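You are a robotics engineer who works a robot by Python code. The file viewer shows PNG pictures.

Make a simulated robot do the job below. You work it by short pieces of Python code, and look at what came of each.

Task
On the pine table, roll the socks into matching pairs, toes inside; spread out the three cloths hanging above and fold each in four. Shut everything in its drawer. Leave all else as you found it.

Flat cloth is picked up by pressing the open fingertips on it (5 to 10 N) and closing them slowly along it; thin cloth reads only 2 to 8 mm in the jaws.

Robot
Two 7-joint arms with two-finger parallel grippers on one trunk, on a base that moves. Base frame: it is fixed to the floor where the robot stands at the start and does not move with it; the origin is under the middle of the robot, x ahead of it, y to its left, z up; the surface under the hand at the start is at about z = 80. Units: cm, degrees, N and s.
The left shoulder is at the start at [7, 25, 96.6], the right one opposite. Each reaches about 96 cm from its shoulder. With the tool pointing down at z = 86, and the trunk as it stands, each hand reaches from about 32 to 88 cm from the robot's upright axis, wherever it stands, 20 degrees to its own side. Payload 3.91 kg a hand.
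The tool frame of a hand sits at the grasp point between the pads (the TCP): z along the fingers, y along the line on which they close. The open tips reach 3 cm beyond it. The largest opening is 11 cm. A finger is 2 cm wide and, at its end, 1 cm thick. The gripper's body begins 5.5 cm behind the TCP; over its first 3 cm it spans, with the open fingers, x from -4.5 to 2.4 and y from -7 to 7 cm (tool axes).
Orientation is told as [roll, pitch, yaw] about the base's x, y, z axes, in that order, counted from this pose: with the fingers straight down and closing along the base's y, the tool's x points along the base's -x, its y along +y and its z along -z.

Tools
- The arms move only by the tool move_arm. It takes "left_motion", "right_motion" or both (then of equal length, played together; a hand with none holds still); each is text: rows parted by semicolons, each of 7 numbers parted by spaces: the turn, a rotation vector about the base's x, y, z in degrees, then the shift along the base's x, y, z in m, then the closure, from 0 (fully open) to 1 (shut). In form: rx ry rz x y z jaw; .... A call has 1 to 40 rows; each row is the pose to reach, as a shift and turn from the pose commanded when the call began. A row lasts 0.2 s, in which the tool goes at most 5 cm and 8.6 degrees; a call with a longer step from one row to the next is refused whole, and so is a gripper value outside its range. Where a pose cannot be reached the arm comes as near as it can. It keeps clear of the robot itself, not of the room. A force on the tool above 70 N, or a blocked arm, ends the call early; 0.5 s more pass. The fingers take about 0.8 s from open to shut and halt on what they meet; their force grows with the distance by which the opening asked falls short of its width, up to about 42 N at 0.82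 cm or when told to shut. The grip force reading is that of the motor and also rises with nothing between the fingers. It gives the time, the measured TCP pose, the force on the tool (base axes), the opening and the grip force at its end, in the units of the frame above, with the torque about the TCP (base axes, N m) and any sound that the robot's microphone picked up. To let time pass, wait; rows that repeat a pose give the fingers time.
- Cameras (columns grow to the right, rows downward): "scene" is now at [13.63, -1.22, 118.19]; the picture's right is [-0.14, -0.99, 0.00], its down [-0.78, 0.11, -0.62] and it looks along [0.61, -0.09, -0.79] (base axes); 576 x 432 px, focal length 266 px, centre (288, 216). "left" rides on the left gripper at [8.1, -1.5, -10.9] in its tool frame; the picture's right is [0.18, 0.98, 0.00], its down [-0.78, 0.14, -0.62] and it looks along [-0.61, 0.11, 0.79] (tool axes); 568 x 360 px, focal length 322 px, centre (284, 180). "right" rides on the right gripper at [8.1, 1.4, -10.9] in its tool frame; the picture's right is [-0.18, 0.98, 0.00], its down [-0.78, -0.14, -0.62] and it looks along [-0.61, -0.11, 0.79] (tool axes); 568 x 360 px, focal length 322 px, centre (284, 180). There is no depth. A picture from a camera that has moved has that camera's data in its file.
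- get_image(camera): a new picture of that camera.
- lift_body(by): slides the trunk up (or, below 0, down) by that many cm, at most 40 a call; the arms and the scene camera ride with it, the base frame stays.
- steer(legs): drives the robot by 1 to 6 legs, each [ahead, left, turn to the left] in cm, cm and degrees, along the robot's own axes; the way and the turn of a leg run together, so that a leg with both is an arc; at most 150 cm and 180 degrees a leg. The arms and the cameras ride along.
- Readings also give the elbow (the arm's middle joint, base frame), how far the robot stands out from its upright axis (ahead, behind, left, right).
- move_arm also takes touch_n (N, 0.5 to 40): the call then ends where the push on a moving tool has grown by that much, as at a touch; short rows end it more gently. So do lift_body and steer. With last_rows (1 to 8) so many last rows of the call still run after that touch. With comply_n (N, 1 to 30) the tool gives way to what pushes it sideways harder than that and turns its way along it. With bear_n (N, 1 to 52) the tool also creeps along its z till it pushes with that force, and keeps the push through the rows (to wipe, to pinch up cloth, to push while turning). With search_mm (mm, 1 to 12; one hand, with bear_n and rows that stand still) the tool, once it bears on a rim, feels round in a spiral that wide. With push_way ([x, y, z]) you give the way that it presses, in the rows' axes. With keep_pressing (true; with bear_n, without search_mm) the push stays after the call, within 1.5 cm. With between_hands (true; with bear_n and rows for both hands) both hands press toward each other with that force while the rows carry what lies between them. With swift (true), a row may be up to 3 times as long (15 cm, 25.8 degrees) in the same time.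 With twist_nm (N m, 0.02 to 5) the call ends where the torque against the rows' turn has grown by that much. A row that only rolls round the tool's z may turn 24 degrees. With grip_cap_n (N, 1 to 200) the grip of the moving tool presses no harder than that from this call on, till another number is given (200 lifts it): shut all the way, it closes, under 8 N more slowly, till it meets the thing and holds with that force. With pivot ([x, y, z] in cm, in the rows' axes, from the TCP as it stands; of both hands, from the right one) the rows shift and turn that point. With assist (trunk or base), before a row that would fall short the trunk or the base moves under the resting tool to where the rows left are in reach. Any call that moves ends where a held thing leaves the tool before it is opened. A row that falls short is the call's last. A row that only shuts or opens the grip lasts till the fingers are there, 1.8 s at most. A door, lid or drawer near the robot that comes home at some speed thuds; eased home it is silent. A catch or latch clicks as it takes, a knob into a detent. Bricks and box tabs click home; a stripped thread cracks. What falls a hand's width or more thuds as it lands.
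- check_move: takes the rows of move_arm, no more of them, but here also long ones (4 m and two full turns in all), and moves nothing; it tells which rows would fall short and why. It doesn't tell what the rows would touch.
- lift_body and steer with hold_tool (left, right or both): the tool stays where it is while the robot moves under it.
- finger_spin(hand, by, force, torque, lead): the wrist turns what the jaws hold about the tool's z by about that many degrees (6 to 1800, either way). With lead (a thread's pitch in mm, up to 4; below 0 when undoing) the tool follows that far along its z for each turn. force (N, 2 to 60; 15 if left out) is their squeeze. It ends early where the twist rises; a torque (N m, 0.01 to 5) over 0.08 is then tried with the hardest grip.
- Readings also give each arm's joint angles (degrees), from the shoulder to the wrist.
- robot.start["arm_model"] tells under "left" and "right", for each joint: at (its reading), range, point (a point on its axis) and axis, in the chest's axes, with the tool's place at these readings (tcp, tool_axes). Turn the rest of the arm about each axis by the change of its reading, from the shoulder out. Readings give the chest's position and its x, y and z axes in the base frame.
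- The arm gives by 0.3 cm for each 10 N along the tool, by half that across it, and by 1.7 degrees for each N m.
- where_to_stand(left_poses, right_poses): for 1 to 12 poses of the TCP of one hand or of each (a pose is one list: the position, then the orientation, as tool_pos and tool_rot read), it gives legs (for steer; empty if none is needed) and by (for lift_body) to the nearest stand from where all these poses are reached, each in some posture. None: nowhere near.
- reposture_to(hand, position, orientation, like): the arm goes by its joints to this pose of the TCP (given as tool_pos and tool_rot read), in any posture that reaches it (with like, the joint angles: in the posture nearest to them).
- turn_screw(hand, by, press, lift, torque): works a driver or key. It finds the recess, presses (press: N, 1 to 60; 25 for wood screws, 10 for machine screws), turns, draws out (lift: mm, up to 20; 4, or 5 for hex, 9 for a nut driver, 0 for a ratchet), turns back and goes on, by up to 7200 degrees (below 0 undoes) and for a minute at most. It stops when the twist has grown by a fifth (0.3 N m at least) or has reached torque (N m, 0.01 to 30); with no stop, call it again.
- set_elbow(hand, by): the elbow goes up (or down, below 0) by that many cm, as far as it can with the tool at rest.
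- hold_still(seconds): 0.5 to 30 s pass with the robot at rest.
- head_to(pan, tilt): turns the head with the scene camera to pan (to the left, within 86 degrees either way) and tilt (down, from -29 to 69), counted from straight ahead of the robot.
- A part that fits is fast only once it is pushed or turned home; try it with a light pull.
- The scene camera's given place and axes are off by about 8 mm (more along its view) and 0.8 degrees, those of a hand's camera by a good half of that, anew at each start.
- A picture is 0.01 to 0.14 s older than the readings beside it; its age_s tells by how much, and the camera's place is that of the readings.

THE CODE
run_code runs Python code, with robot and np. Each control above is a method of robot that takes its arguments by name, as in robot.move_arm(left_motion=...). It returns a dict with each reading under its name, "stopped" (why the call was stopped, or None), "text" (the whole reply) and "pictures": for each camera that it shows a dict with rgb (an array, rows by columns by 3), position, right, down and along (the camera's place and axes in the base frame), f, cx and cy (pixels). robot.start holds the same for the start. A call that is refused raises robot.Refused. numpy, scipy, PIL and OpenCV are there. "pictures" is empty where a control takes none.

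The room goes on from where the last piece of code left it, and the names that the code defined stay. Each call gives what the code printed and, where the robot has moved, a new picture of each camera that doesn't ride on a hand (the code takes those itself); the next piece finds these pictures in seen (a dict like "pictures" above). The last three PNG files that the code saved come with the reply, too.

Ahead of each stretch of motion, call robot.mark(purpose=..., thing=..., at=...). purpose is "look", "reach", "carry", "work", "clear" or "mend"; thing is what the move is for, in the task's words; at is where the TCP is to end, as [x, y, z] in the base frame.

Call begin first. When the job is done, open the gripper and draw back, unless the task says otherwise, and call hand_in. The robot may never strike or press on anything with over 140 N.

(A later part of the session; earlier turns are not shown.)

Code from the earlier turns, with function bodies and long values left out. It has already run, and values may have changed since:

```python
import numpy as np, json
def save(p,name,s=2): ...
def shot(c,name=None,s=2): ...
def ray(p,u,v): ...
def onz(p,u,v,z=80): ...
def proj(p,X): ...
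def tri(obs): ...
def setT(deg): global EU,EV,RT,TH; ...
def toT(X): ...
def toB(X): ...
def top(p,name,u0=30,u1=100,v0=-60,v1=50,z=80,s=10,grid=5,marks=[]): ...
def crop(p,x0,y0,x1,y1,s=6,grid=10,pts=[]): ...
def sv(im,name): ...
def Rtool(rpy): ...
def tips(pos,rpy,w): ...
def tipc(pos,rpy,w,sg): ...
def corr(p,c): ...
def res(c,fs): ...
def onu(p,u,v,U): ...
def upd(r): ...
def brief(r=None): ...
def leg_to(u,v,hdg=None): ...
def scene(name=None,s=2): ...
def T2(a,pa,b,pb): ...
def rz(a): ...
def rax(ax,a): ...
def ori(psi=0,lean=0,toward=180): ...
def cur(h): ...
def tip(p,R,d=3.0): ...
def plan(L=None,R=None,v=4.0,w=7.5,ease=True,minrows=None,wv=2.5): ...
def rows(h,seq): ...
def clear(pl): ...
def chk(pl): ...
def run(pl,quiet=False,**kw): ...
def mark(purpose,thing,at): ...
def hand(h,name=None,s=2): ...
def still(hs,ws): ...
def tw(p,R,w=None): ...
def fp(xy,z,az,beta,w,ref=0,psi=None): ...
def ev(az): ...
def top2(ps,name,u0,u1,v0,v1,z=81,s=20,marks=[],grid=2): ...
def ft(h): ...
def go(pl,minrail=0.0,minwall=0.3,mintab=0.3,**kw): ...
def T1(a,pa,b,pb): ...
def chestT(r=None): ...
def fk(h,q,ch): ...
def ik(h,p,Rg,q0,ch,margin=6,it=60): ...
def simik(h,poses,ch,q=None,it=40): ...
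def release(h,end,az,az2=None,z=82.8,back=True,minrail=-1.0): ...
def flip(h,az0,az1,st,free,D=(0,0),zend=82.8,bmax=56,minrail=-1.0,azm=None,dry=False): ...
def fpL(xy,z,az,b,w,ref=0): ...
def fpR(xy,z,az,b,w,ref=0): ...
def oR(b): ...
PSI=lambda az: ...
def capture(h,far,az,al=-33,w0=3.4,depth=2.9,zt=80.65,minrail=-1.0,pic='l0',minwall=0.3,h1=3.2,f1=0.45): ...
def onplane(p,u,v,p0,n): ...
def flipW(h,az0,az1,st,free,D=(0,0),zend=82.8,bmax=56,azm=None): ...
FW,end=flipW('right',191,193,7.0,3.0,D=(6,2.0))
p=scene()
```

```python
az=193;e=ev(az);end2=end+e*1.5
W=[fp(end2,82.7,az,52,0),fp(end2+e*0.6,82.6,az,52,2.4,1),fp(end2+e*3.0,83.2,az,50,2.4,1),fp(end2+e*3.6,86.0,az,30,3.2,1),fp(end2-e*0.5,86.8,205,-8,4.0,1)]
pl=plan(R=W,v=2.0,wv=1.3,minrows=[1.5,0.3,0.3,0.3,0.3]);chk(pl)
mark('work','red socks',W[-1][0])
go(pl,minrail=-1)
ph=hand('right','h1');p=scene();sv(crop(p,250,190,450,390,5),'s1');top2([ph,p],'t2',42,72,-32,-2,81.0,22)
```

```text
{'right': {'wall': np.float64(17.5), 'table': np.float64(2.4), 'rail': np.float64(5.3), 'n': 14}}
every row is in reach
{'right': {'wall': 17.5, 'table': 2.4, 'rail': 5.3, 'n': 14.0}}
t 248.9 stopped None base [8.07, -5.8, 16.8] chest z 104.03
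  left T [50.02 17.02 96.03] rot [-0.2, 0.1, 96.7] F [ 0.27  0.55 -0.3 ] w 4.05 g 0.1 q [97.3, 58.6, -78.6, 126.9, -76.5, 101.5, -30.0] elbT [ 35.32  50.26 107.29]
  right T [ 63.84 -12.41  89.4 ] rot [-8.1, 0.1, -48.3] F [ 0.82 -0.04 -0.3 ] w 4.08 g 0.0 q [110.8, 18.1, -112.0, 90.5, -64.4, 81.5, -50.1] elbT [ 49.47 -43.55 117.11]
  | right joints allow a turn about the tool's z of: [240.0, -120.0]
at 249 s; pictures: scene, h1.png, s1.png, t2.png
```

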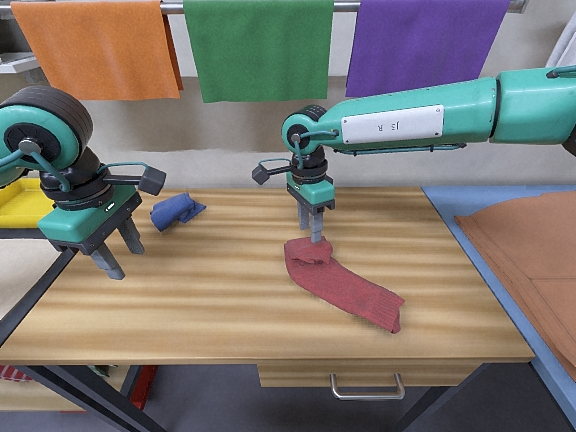

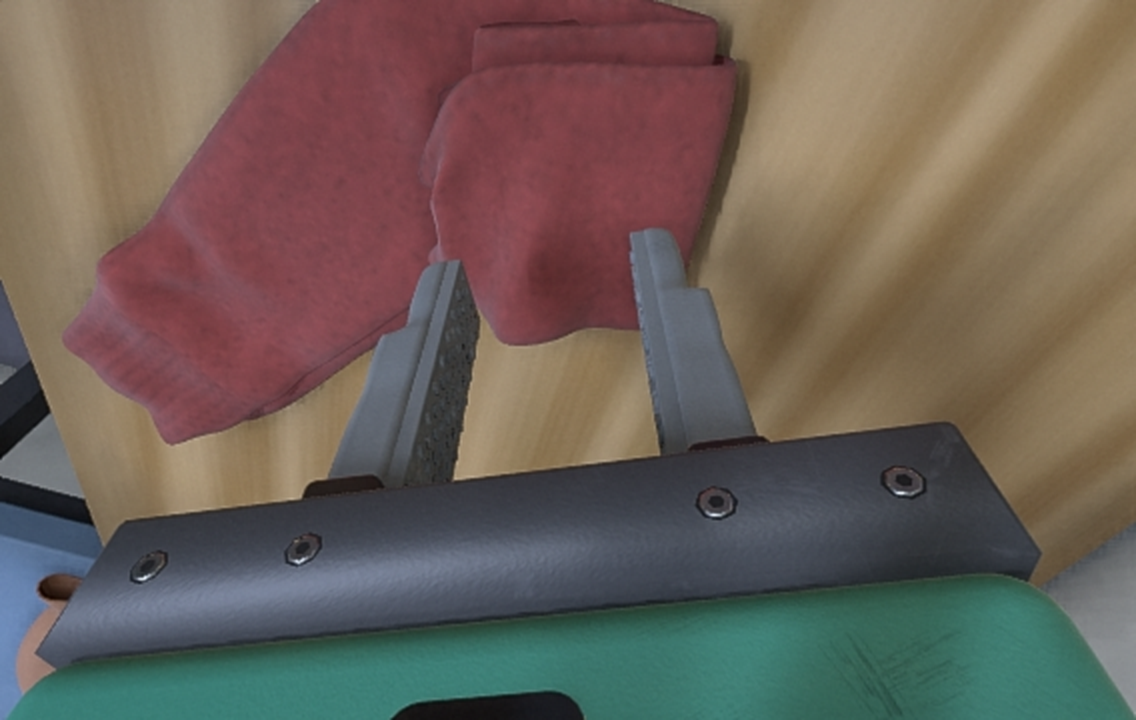

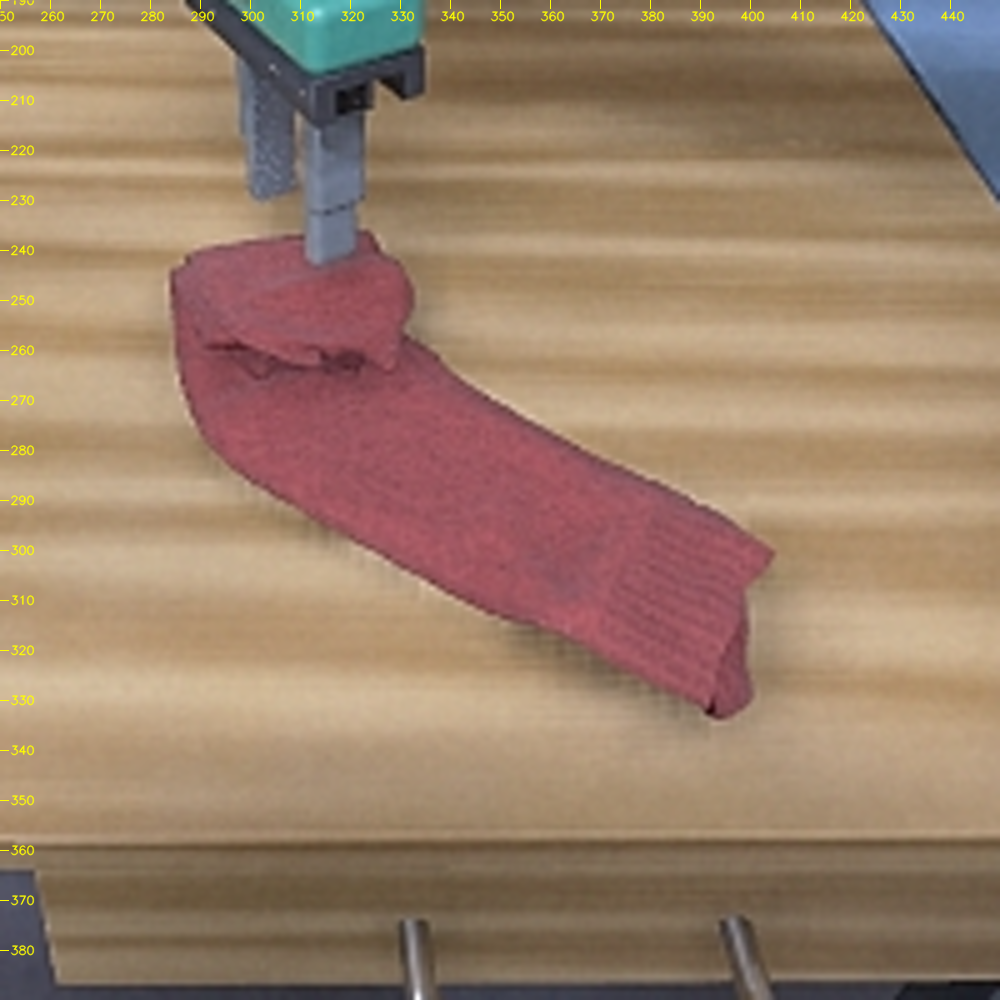

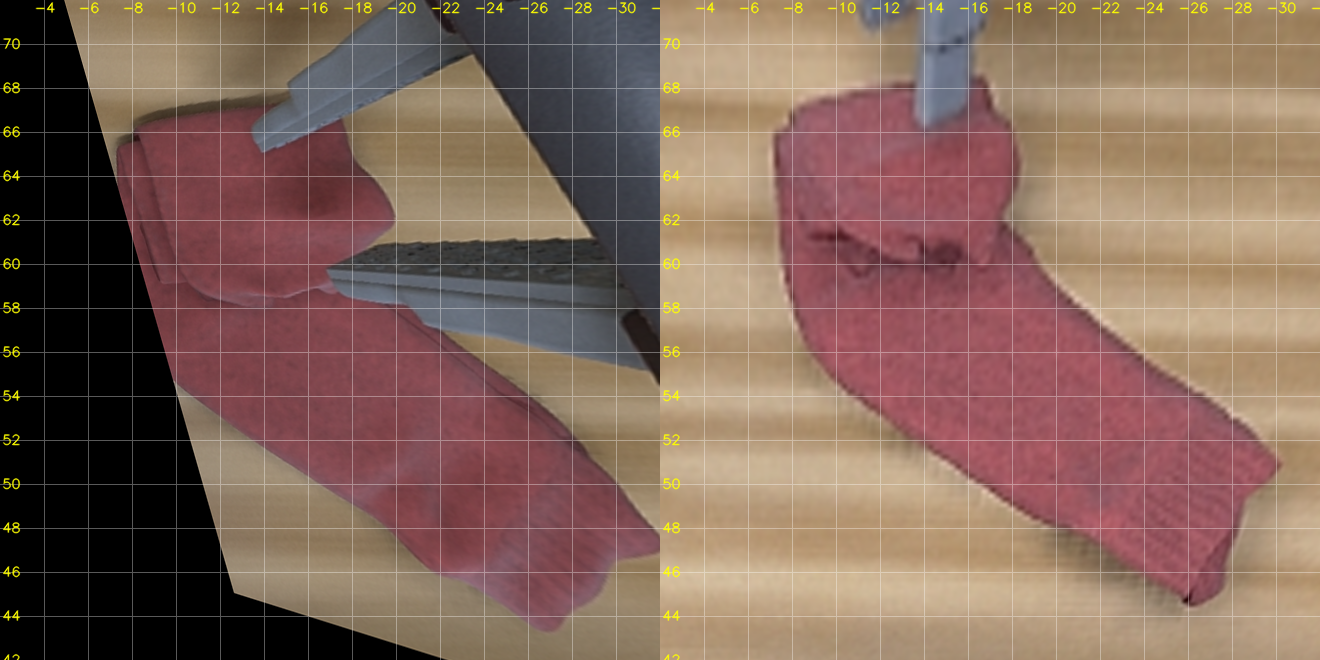

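```python
mark('work','red socks',fp((64,-13),80.9,190,-34,0)[0])
ph=capture('right',(67.9,-12.3),190,al=-35,w0=4.6,depth=4.3,zt=80.9,pic='h1')
print(ft('right'))
FW,end=flipW('right',190,230,9.2,4.3,D=(7,4.5),azm=211,zend=83.0)
chk(plan(R=FW,v=1.8))
```

```text
{'right': {'wall': 6.5, 'table': 4.0, 'rail': 1.7, 'n': 14.0}}
t 252.1 stopped None base [8.07, -5.8, 16.8] chest z 103.98
  left T [50.01 17.04 96.02] rot [-0.2, 0.1, 96.7] F [ 0.42  0.71 -0.2 ] w 4.05 g 0.1 q [97.3, 58.6, -78.5, 126.9, -76.5, 101.6, -30.0] elbT [ 35.32  50.26 107.29]
  right T [ 65.43 -12.68  83.68] rot [-35.2, 0.2, -63.5] F [0.63 0.02 2.8 ] w 0.5 g 35.4 q [99.3, 9.8, -114.4, 66.5, -48.8, 99.7, -49.3] elbT [ 52.43 -37.86 109.6 ]
  | right joints allow a turn about the tool's z of: [230.0, -130.0]
[ 63.72 -12.96  81.23]
{'right': {'wall': np.float64(9.9), 'table': np.float64(2.7), 'rail': np.float64(3.1), 'n': 18}}
every row is in reach
at 252 s; pictures: scene, h1.png
```

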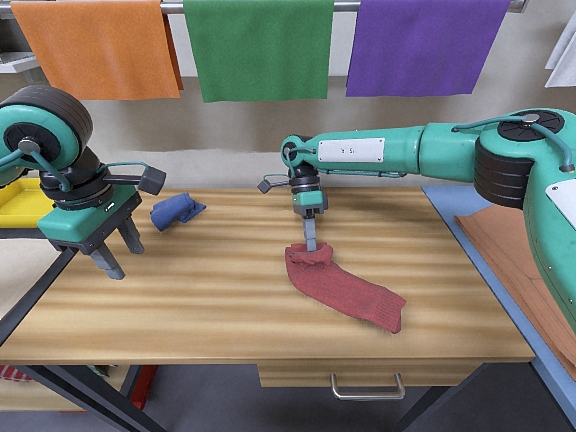

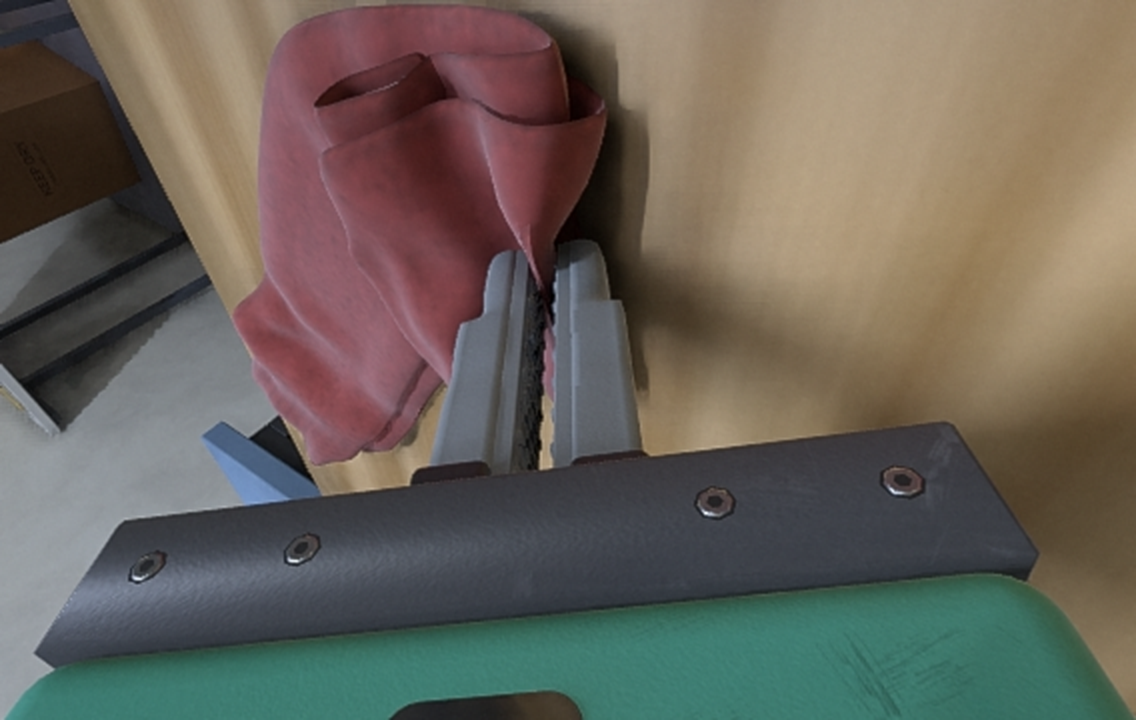

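```python
FW,end=flipW('right',190,230,9.4,4.8,D=(7,4.5),azm=211,zend=83.0)
mark('work','red socks',FW[-1][0])
go(plan(R=FW[:3],v=1.8),minrail=-1)
ph=hand('right','h1');p=scene();sv(crop(p,240,170,440,370,5),'s1')
```

```text
{'right': {'wall': 9.8, 'table': 5.0, 'rail': 3.1, 'n': 11.0}}
t 254.7 stopped None base [8.07, -5.8, 16.8] chest z 104.01
  left T [50.02 17.   96.03] rot [-0.2, 0.1, 96.7] F [0.4 0.3 0. ] w 4.05 g 0.1 q [97.3, 58.6, -78.5, 126.8, -76.5, 101.5, -30.1] elbT [ 35.32  50.26 107.29]
  right T [68.19 -9.85 90.03] rot [30.1, -0.4, -47.3] F [ 0.26 -0.18 -0.5 ] w 0.47 g 33.5 q [115.6, 22.8, -117.3, 105.5, -99.1, 51.2, -28.1] elbT [ 47.38 -46.67 119.4 ]
  | right joints allow a turn about the tool's z of: [210.0, -140.0]
at 255 s; pictures: scene, h1.png, s1.png
```

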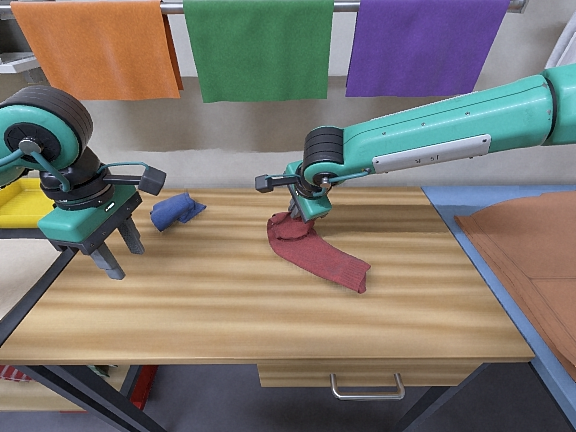

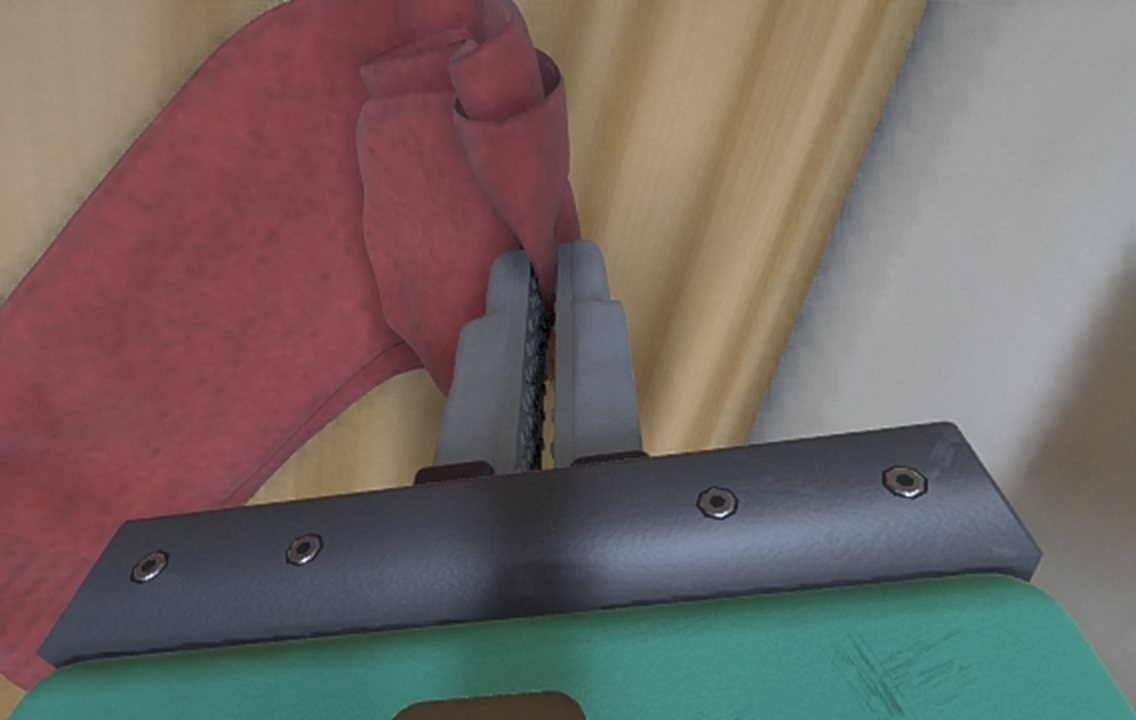

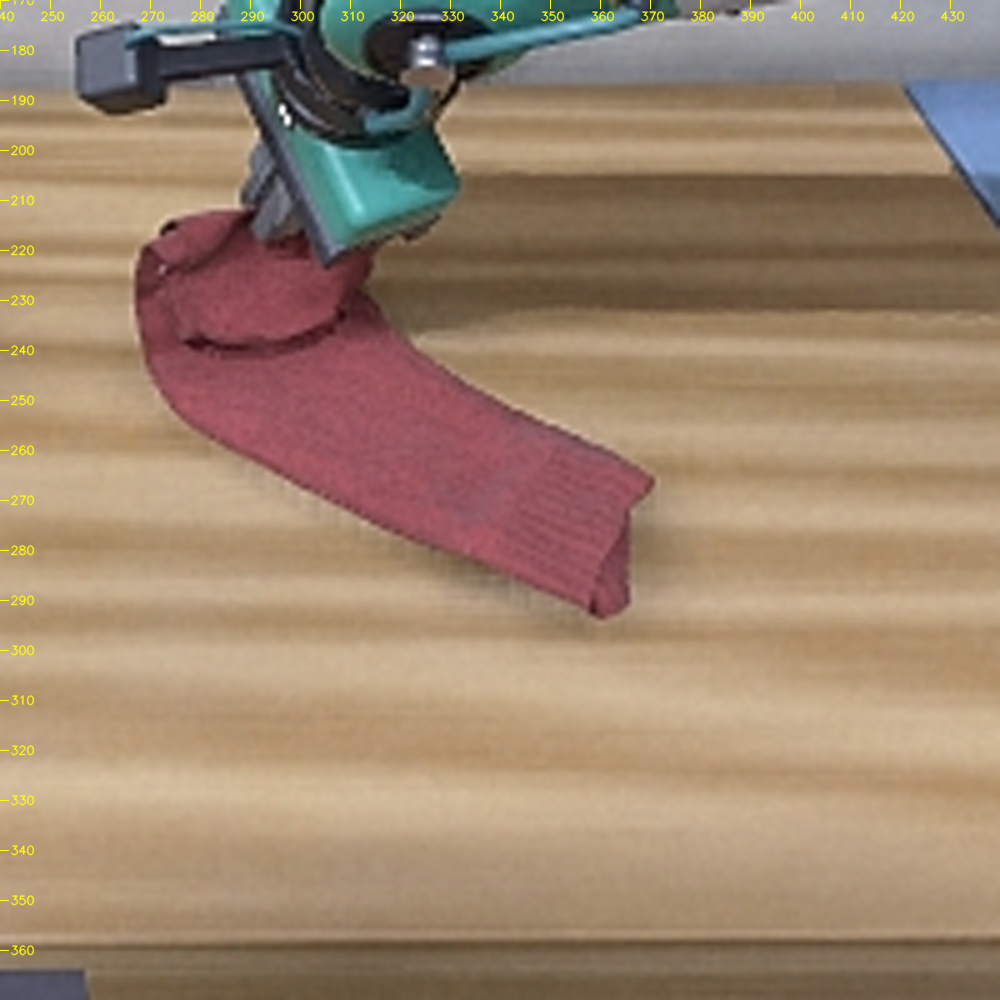

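```python
go(plan(R=FW[3:],v=1.8),minrail=-1)
ph=hand('right','h1');p=scene();sv(crop(p,240,170,440,370,5),'s1');print(end)
```

```text
{'right': {'wall': 17.9, 'table': 2.7, 'rail': 10.6, 'n': 9.0}}
t 258.4 stopped None base [8.07, -5.8, 16.8] chest z 103.95
  left T [50.04 16.97 96.04] rot [-0.1, 0.0, 96.7] F [0.12 0.07 0.  ] w 4.05 g 0.1 q [97.3, 58.6, -78.5, 126.7, -76.4, 101.6, -30.1] elbT [ 35.42  50.23 107.19]
  right T [ 61.17 -15.14  84.93] rot [52.4, 0.2, -23.3] F [-0.07  0.12  0.1 ] w 0.45 g 32.6 q [103.5, 45.3, -118.4, 124.9, -141.8, 29.3, -27.2] elbT [ 41.92 -60.07 109.9 ]
  | right joints allow a turn about the tool's z of: [290.0, -170.0]
[ 62.66 -13.3 ]
at 258 s; pictures: scene, h1.png, s1.png
```

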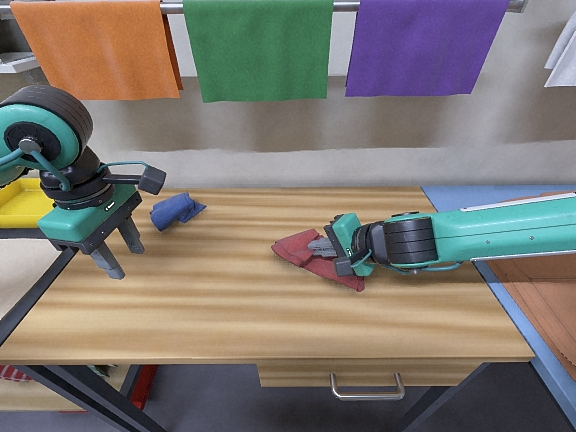

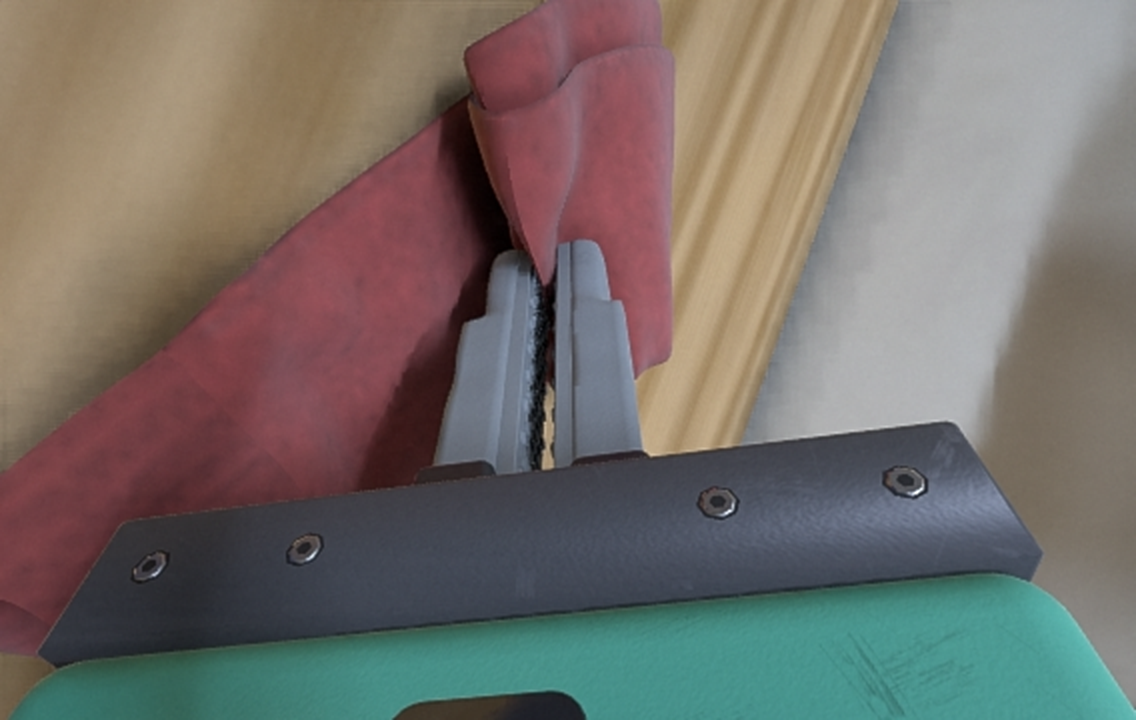

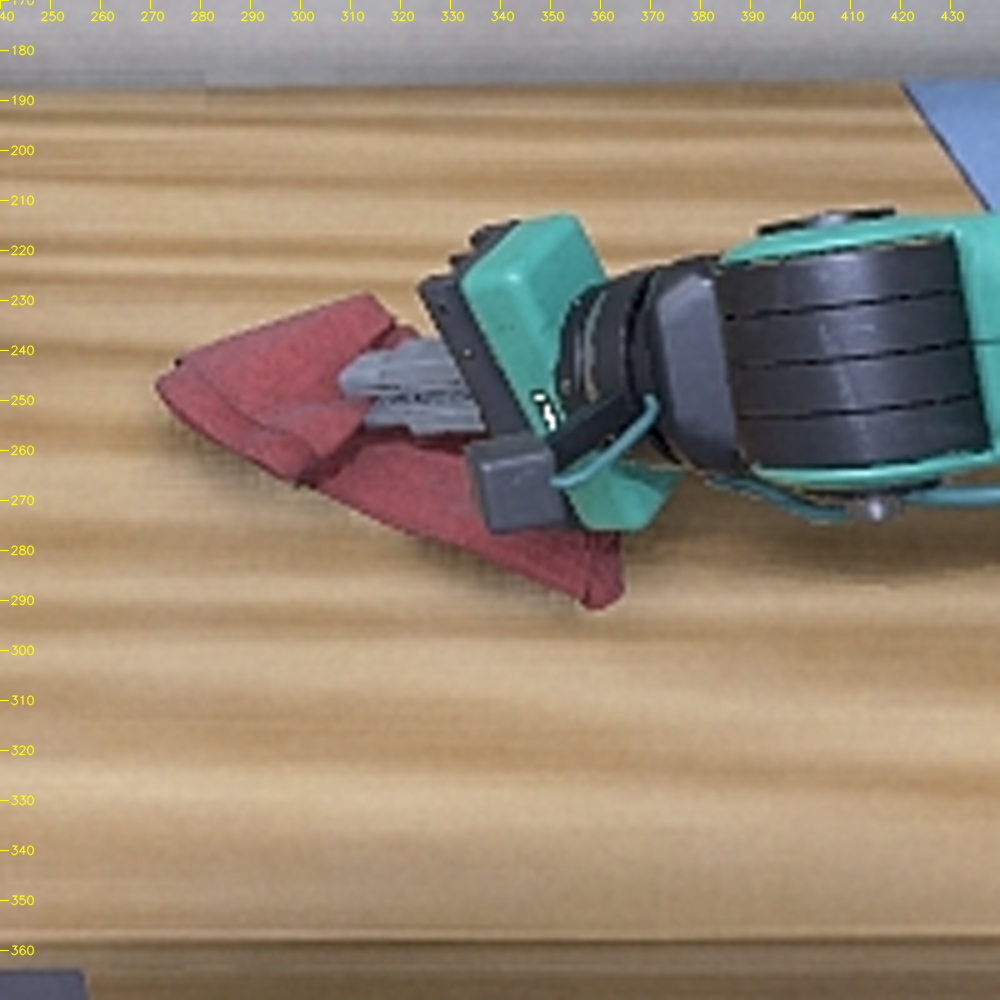

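```python
az=230;e=ev(az)
W=[fp(end+e*0.5,82.8,az,52,2.4,1),fp(end+e*2.8,83.6,az,50,2.6,1),fp(end+e*3.2,86.2,az,30,3.4,1),fp(end-e*0.5,87.0,218,-8,4.6,1)]
pl=plan(R=W,v=2.2,wv=1.5);chk(pl)
mark('work','red socks',W[-1][0])
go(pl,minrail=-1)
ph=hand('right','h1');p=scene();sv(crop(p,240,170,440,370,5),'s1');top2([ph,p],'t2',48,76,-28,0,81.0,22)
```

```text
{'right': {'wall': np.float64(16.2), 'table': np.float64(2.9), 'rail': np.float64(4.2), 'n': 12}}
every row is in reach
{'right': {'wall': 16.2, 'table': 2.9, 'rail': 4.2, 'n': 12.0}}
t 261.3 stopped None base [8.07, -5.8, 16.8] chest z 103.98
  left T [50.01 17.01 96.02] rot [-0.2, 0.0, 96.7] F [ 0.09  0.29 -0.1 ] w 4.05 g 0.0 q [97.3, 58.6, -78.5, 126.9, -76.5, 101.6, -30.0] elbT [ 35.43  50.25 107.3 ]
  right T [ 65.12 -11.25  89.66] rot [-8.5, 0.1, -35.5] F [ 0.26 -0.18 -0.2 ] w 4.45 g 0.1 q [117.4, 11.8, -122.0, 86.7, -56.1, 76.2, -67.6] elbT [ 48.64 -39.33 121.2 ]
  | right joints allow a turn about the tool's z of: [250.0, -110.0]
at 261 s; pictures: scene, h1.png, s1.png, t2.png
```

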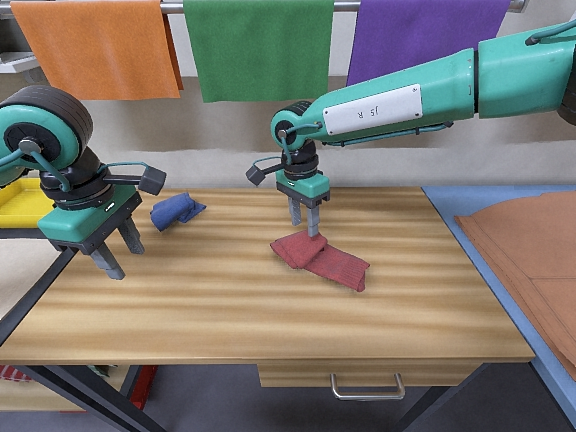

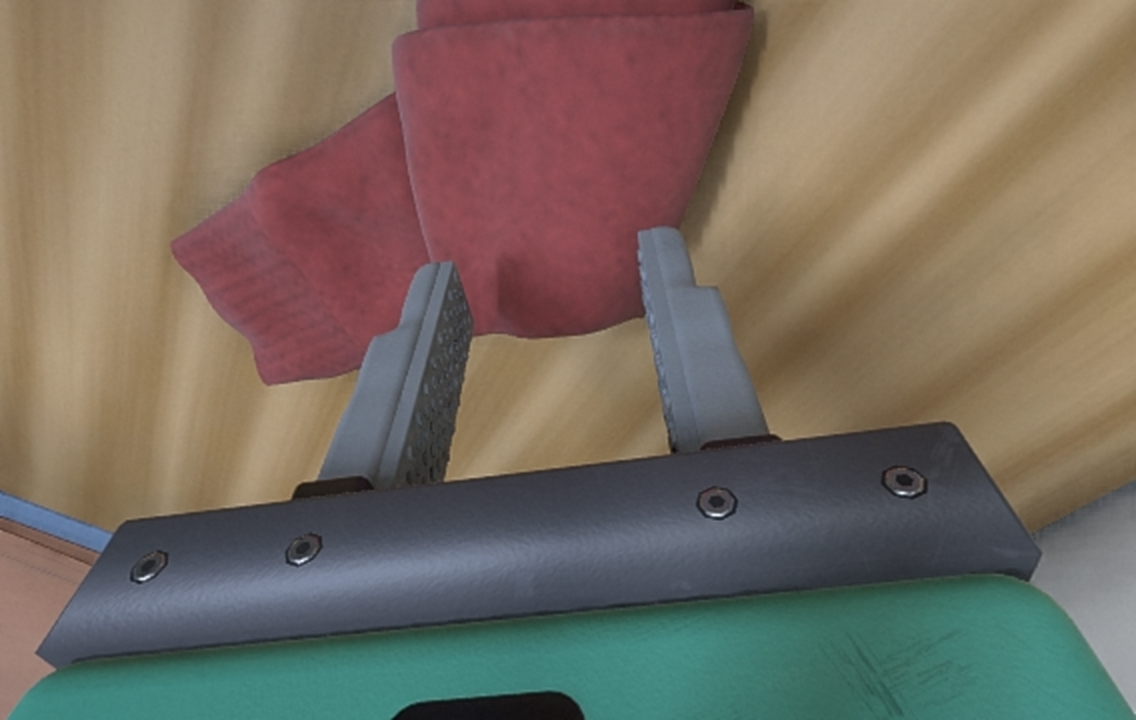

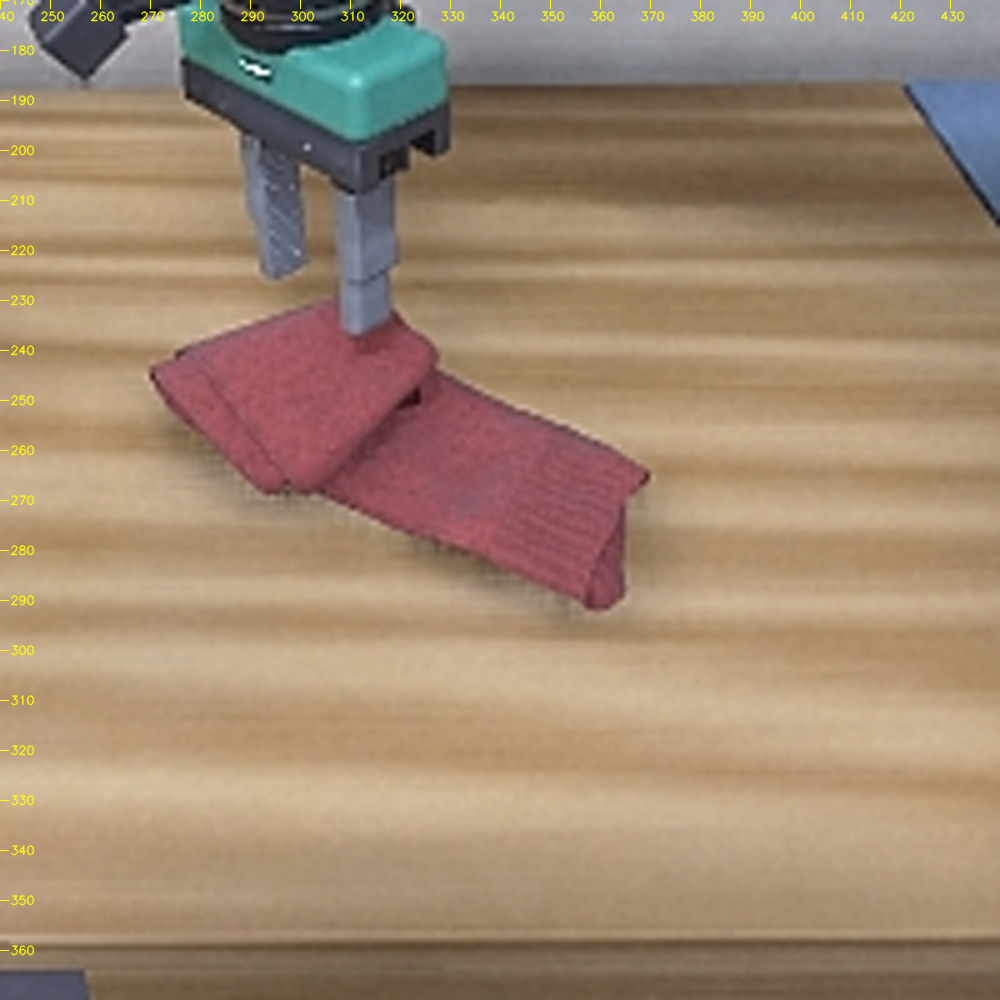

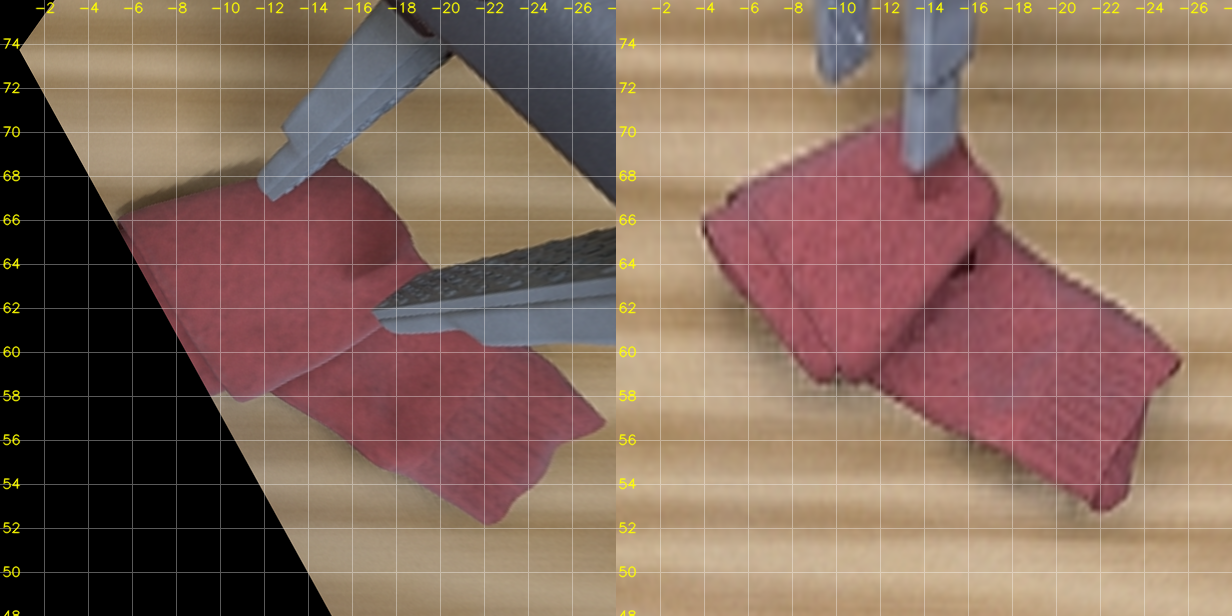

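```python
mark('work','red socks',fp((64.8,-11.2),80.9,205,-34,0)[0])
ph=capture('right',(68.2,-9.6),205,al=-35,w0=4.8,depth=4.1,zt=80.9,pic='h1')
print(ft('right'))
FW,end=flipW('right',205,245,10.0,4.4,D=(8,4),azm=229,zend=83.2)
chk(plan(R=FW,v=1.8))
```

```text
{'right': {'wall': 7.1, 'table': 4.0, 'rail': 1.6, 'n': 14.0}}
t 264.6 stopped None base [8.07, -5.8, 16.8] chest z 103.97
  left T [50.   17.02 96.02] rot [-0.2, 0.1, 96.7] F [0.25 0.13 0.3 ] w 4.05 g 0.1 q [97.3, 58.5, -78.5, 126.8, -76.5, 101.6, -30.0] elbT [ 35.43  50.25 107.3 ]
  right T [ 66.2  -10.45  83.89] rot [-35.1, 0.1, -48.0] F [2.68 0.24 9.6 ] w 1.0 g 41.9 q [104.3, 0.2, -125.9, 61.3, -44.0, 99.8, -67.0] elbT [ 52.17 -31.42 112.69]
  | right joints allow a turn about the tool's z of: [250.0, -110.0]
[ 64.64 -11.19  81.44]
{'right': {'wall': np.float64(9.9), 'table': np.float64(2.9), 'rail': np.float64(2.6), 'n': 18}}
every row is in reach
at 265 s; pictures: scene, h1.png
```

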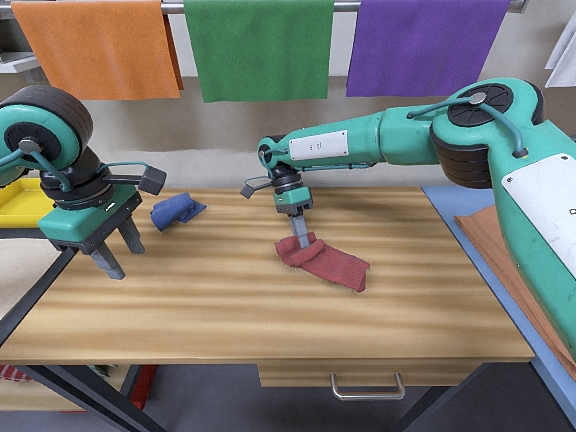

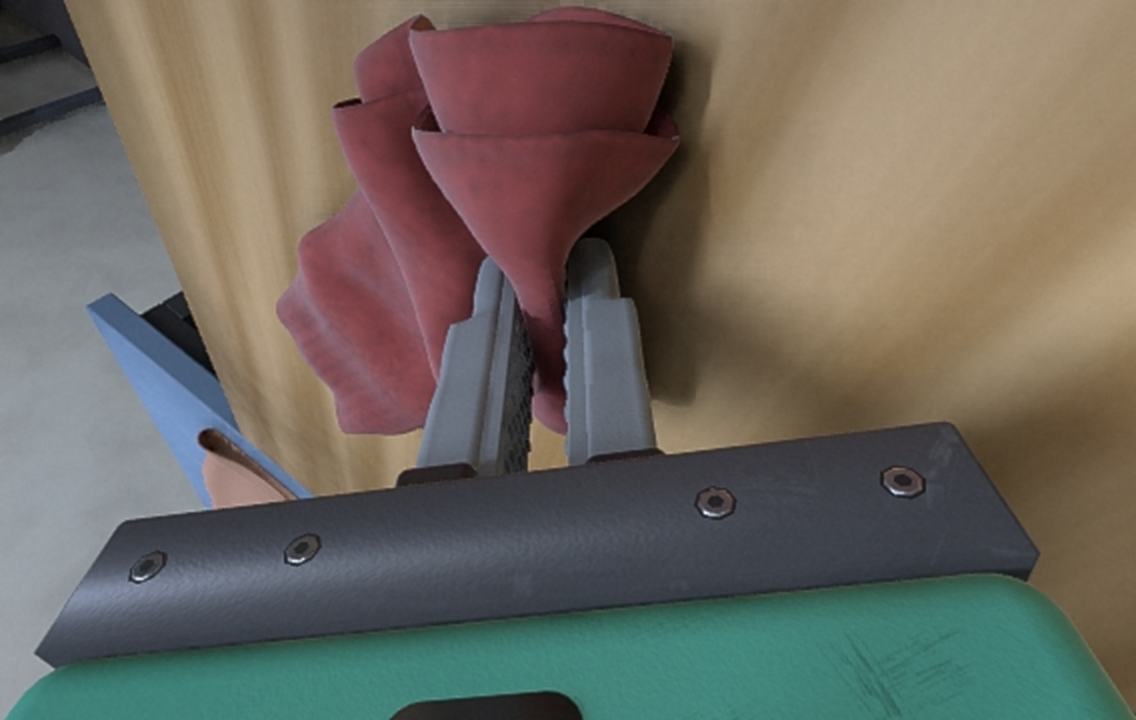

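```python
FW,end=flipW('right',205,243,9.6,4.3,D=(8,4),azm=229,zend=83.2)
mark('work','red socks',FW[-1][0])
go(plan(R=FW,v=1.8),minrail=-1)
ph=hand('right','h1');p=scene();sv(crop(p,240,170,440,370,5),'s1');print(end)
```

```text
{'right': {'wall': 9.9, 'table': 2.9, 'rail': 2.6, 'n': 18.0}}
t 270.0 stopped None base [8.07, -5.8, 16.8] chest z 103.94
  left T [50.02 16.97 96.04] rot [-0.2, 0.0, 96.7] F [0.24 0.45 0.1 ] w 4.05 g 0.0 q [97.3, 58.6, -78.5, 126.8, -76.4, 101.6, -30.1] elbT [ 35.41  50.25 107.19]
  right T [ 65.13 -16.59  84.55] rot [52.2, 0.1, -10.8] F [0.15 0.16 0.2 ] w 0.9 g 38.2 q [118.8, 36.4, -140.2, 113.7, -126.6, 0.7, -41.6] elbT [ 42.76 -55.53 118.5 ]
  | right joints allow a turn about the tool's z of: [360.0, -160.0]
[ 66.34 -14.43]
at 271 s; pictures: scene, h1.png, s1.png
```

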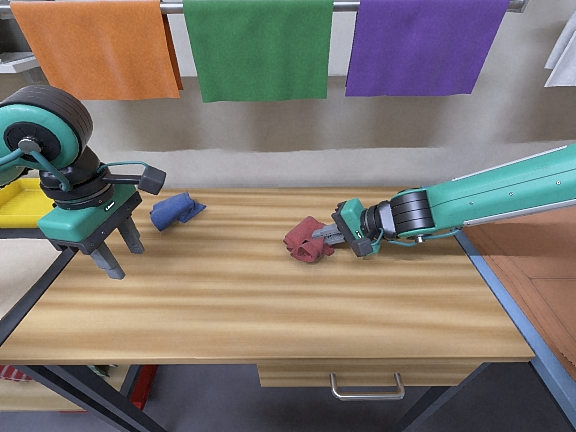

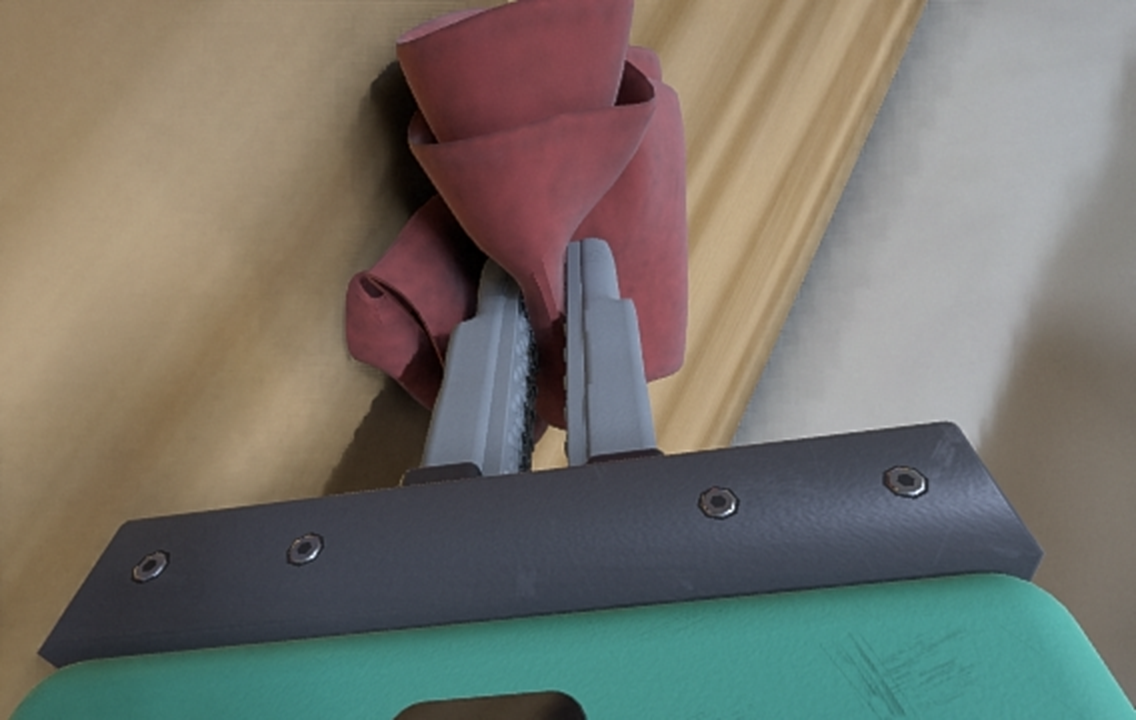

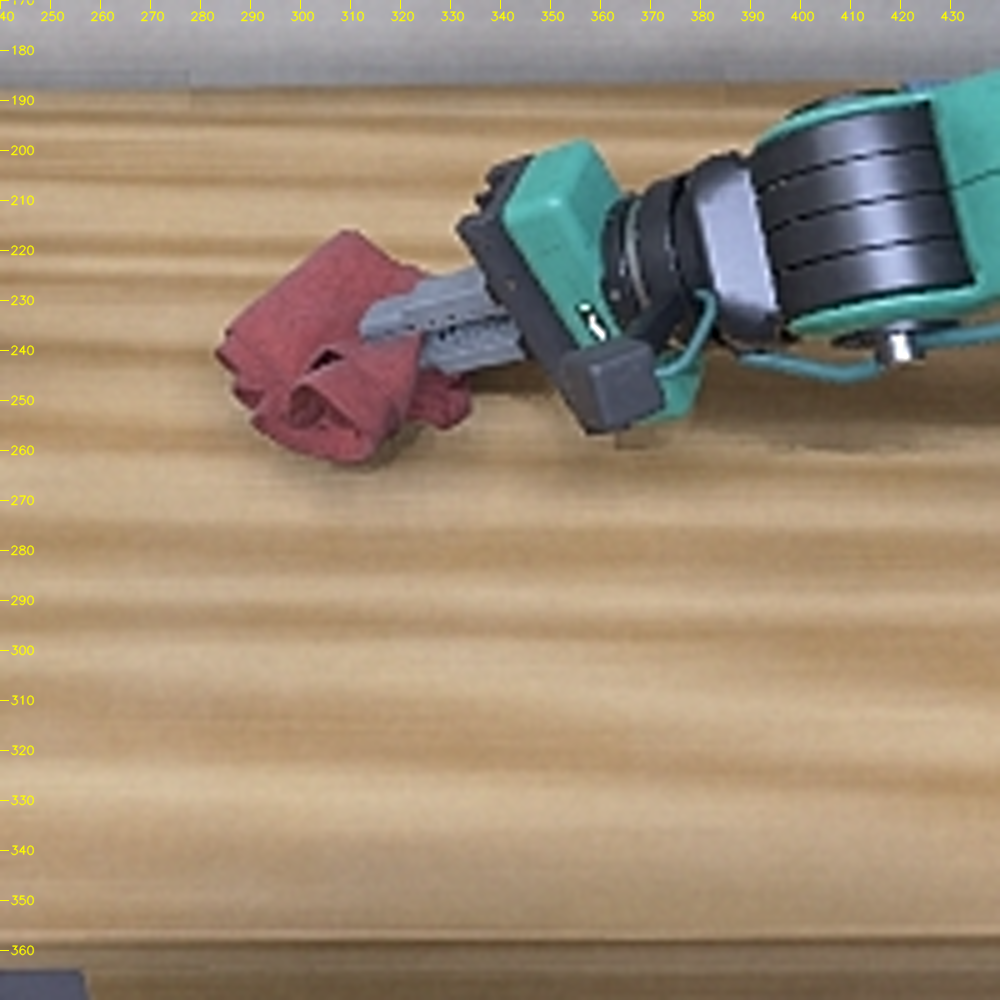

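```python
az=243;e=ev(az)
W=[fp(end+e*0.5,82.8,az,52,2.6,1),fp(end+e*3.4,83.8,az,49,2.8,1),fp(end+e*3.8,86.6,az,30,3.6,1),fp(end-e*0.5,87.6,236,-8,5.0,1)]
pl=plan(R=W,v=2.2,wv=1.5);chk(pl)
mark('work','red socks',W[-1][0])
go(pl,minrail=-1)
ph=hand('right','h1');p=scene();sv(crop(p,260,190,380,290,8),'s1');top2([ph,p],'t2',54,78,-26,-2,81.0,25)
```

```text
{'right': {'wall': np.float64(14.0), 'table': np.float64(2.7), 'rail': np.float64(1.7), 'n': 12}}
right hand would fall short: row 4, 5, 6, 7, 8, 9, 10, 11, 12 (row 4: joint 3 at its end (1 is at the shoulder); short by 1.2 cm and 4.0 degrees; another posture of the arm reaches the last pose; with assist the robot looks for a place from which the rows are in reach)
{'right': {'wall': 14.0, 'table': 2.7, 'rail': 1.7, 'n': 12.0}}
t 275.9 stopped None base [8.07, -5.8, 16.8] chest z 104.0
  left T [50.02 16.97 96.04] rot [-0.2, 0.0, 96.7] F [ 0.19 -0.06 -0.2 ] w 4.05 g 0.0 q [97.3, 58.6, -78.6, 126.8, -76.5, 101.5, -30.1] elbT [ 35.42  50.25 107.31]
  right T [ 64.72 -17.96  86.57] rot [49.6, -0.3, -10.0] F [ 0.39  0.61 -0.4 ] w 3.0 g 0.2 q [126.5, 33.6, -146.9, 114.6, -153.0, -3.4, -11.6] elbT [ 41.43 -54.1  122.81]
  | right hand out of reach, approached as far as the arm can: row 4 (row 4: joint 3 at its end (1 is at the shoulder); short by 1.2 cm and 4.0 degrees) | right joints allow a turn about the tool's z of: [190.0, -170.0]
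at 276 s; pictures: scene, h1.png, s1.png, t2.png
```

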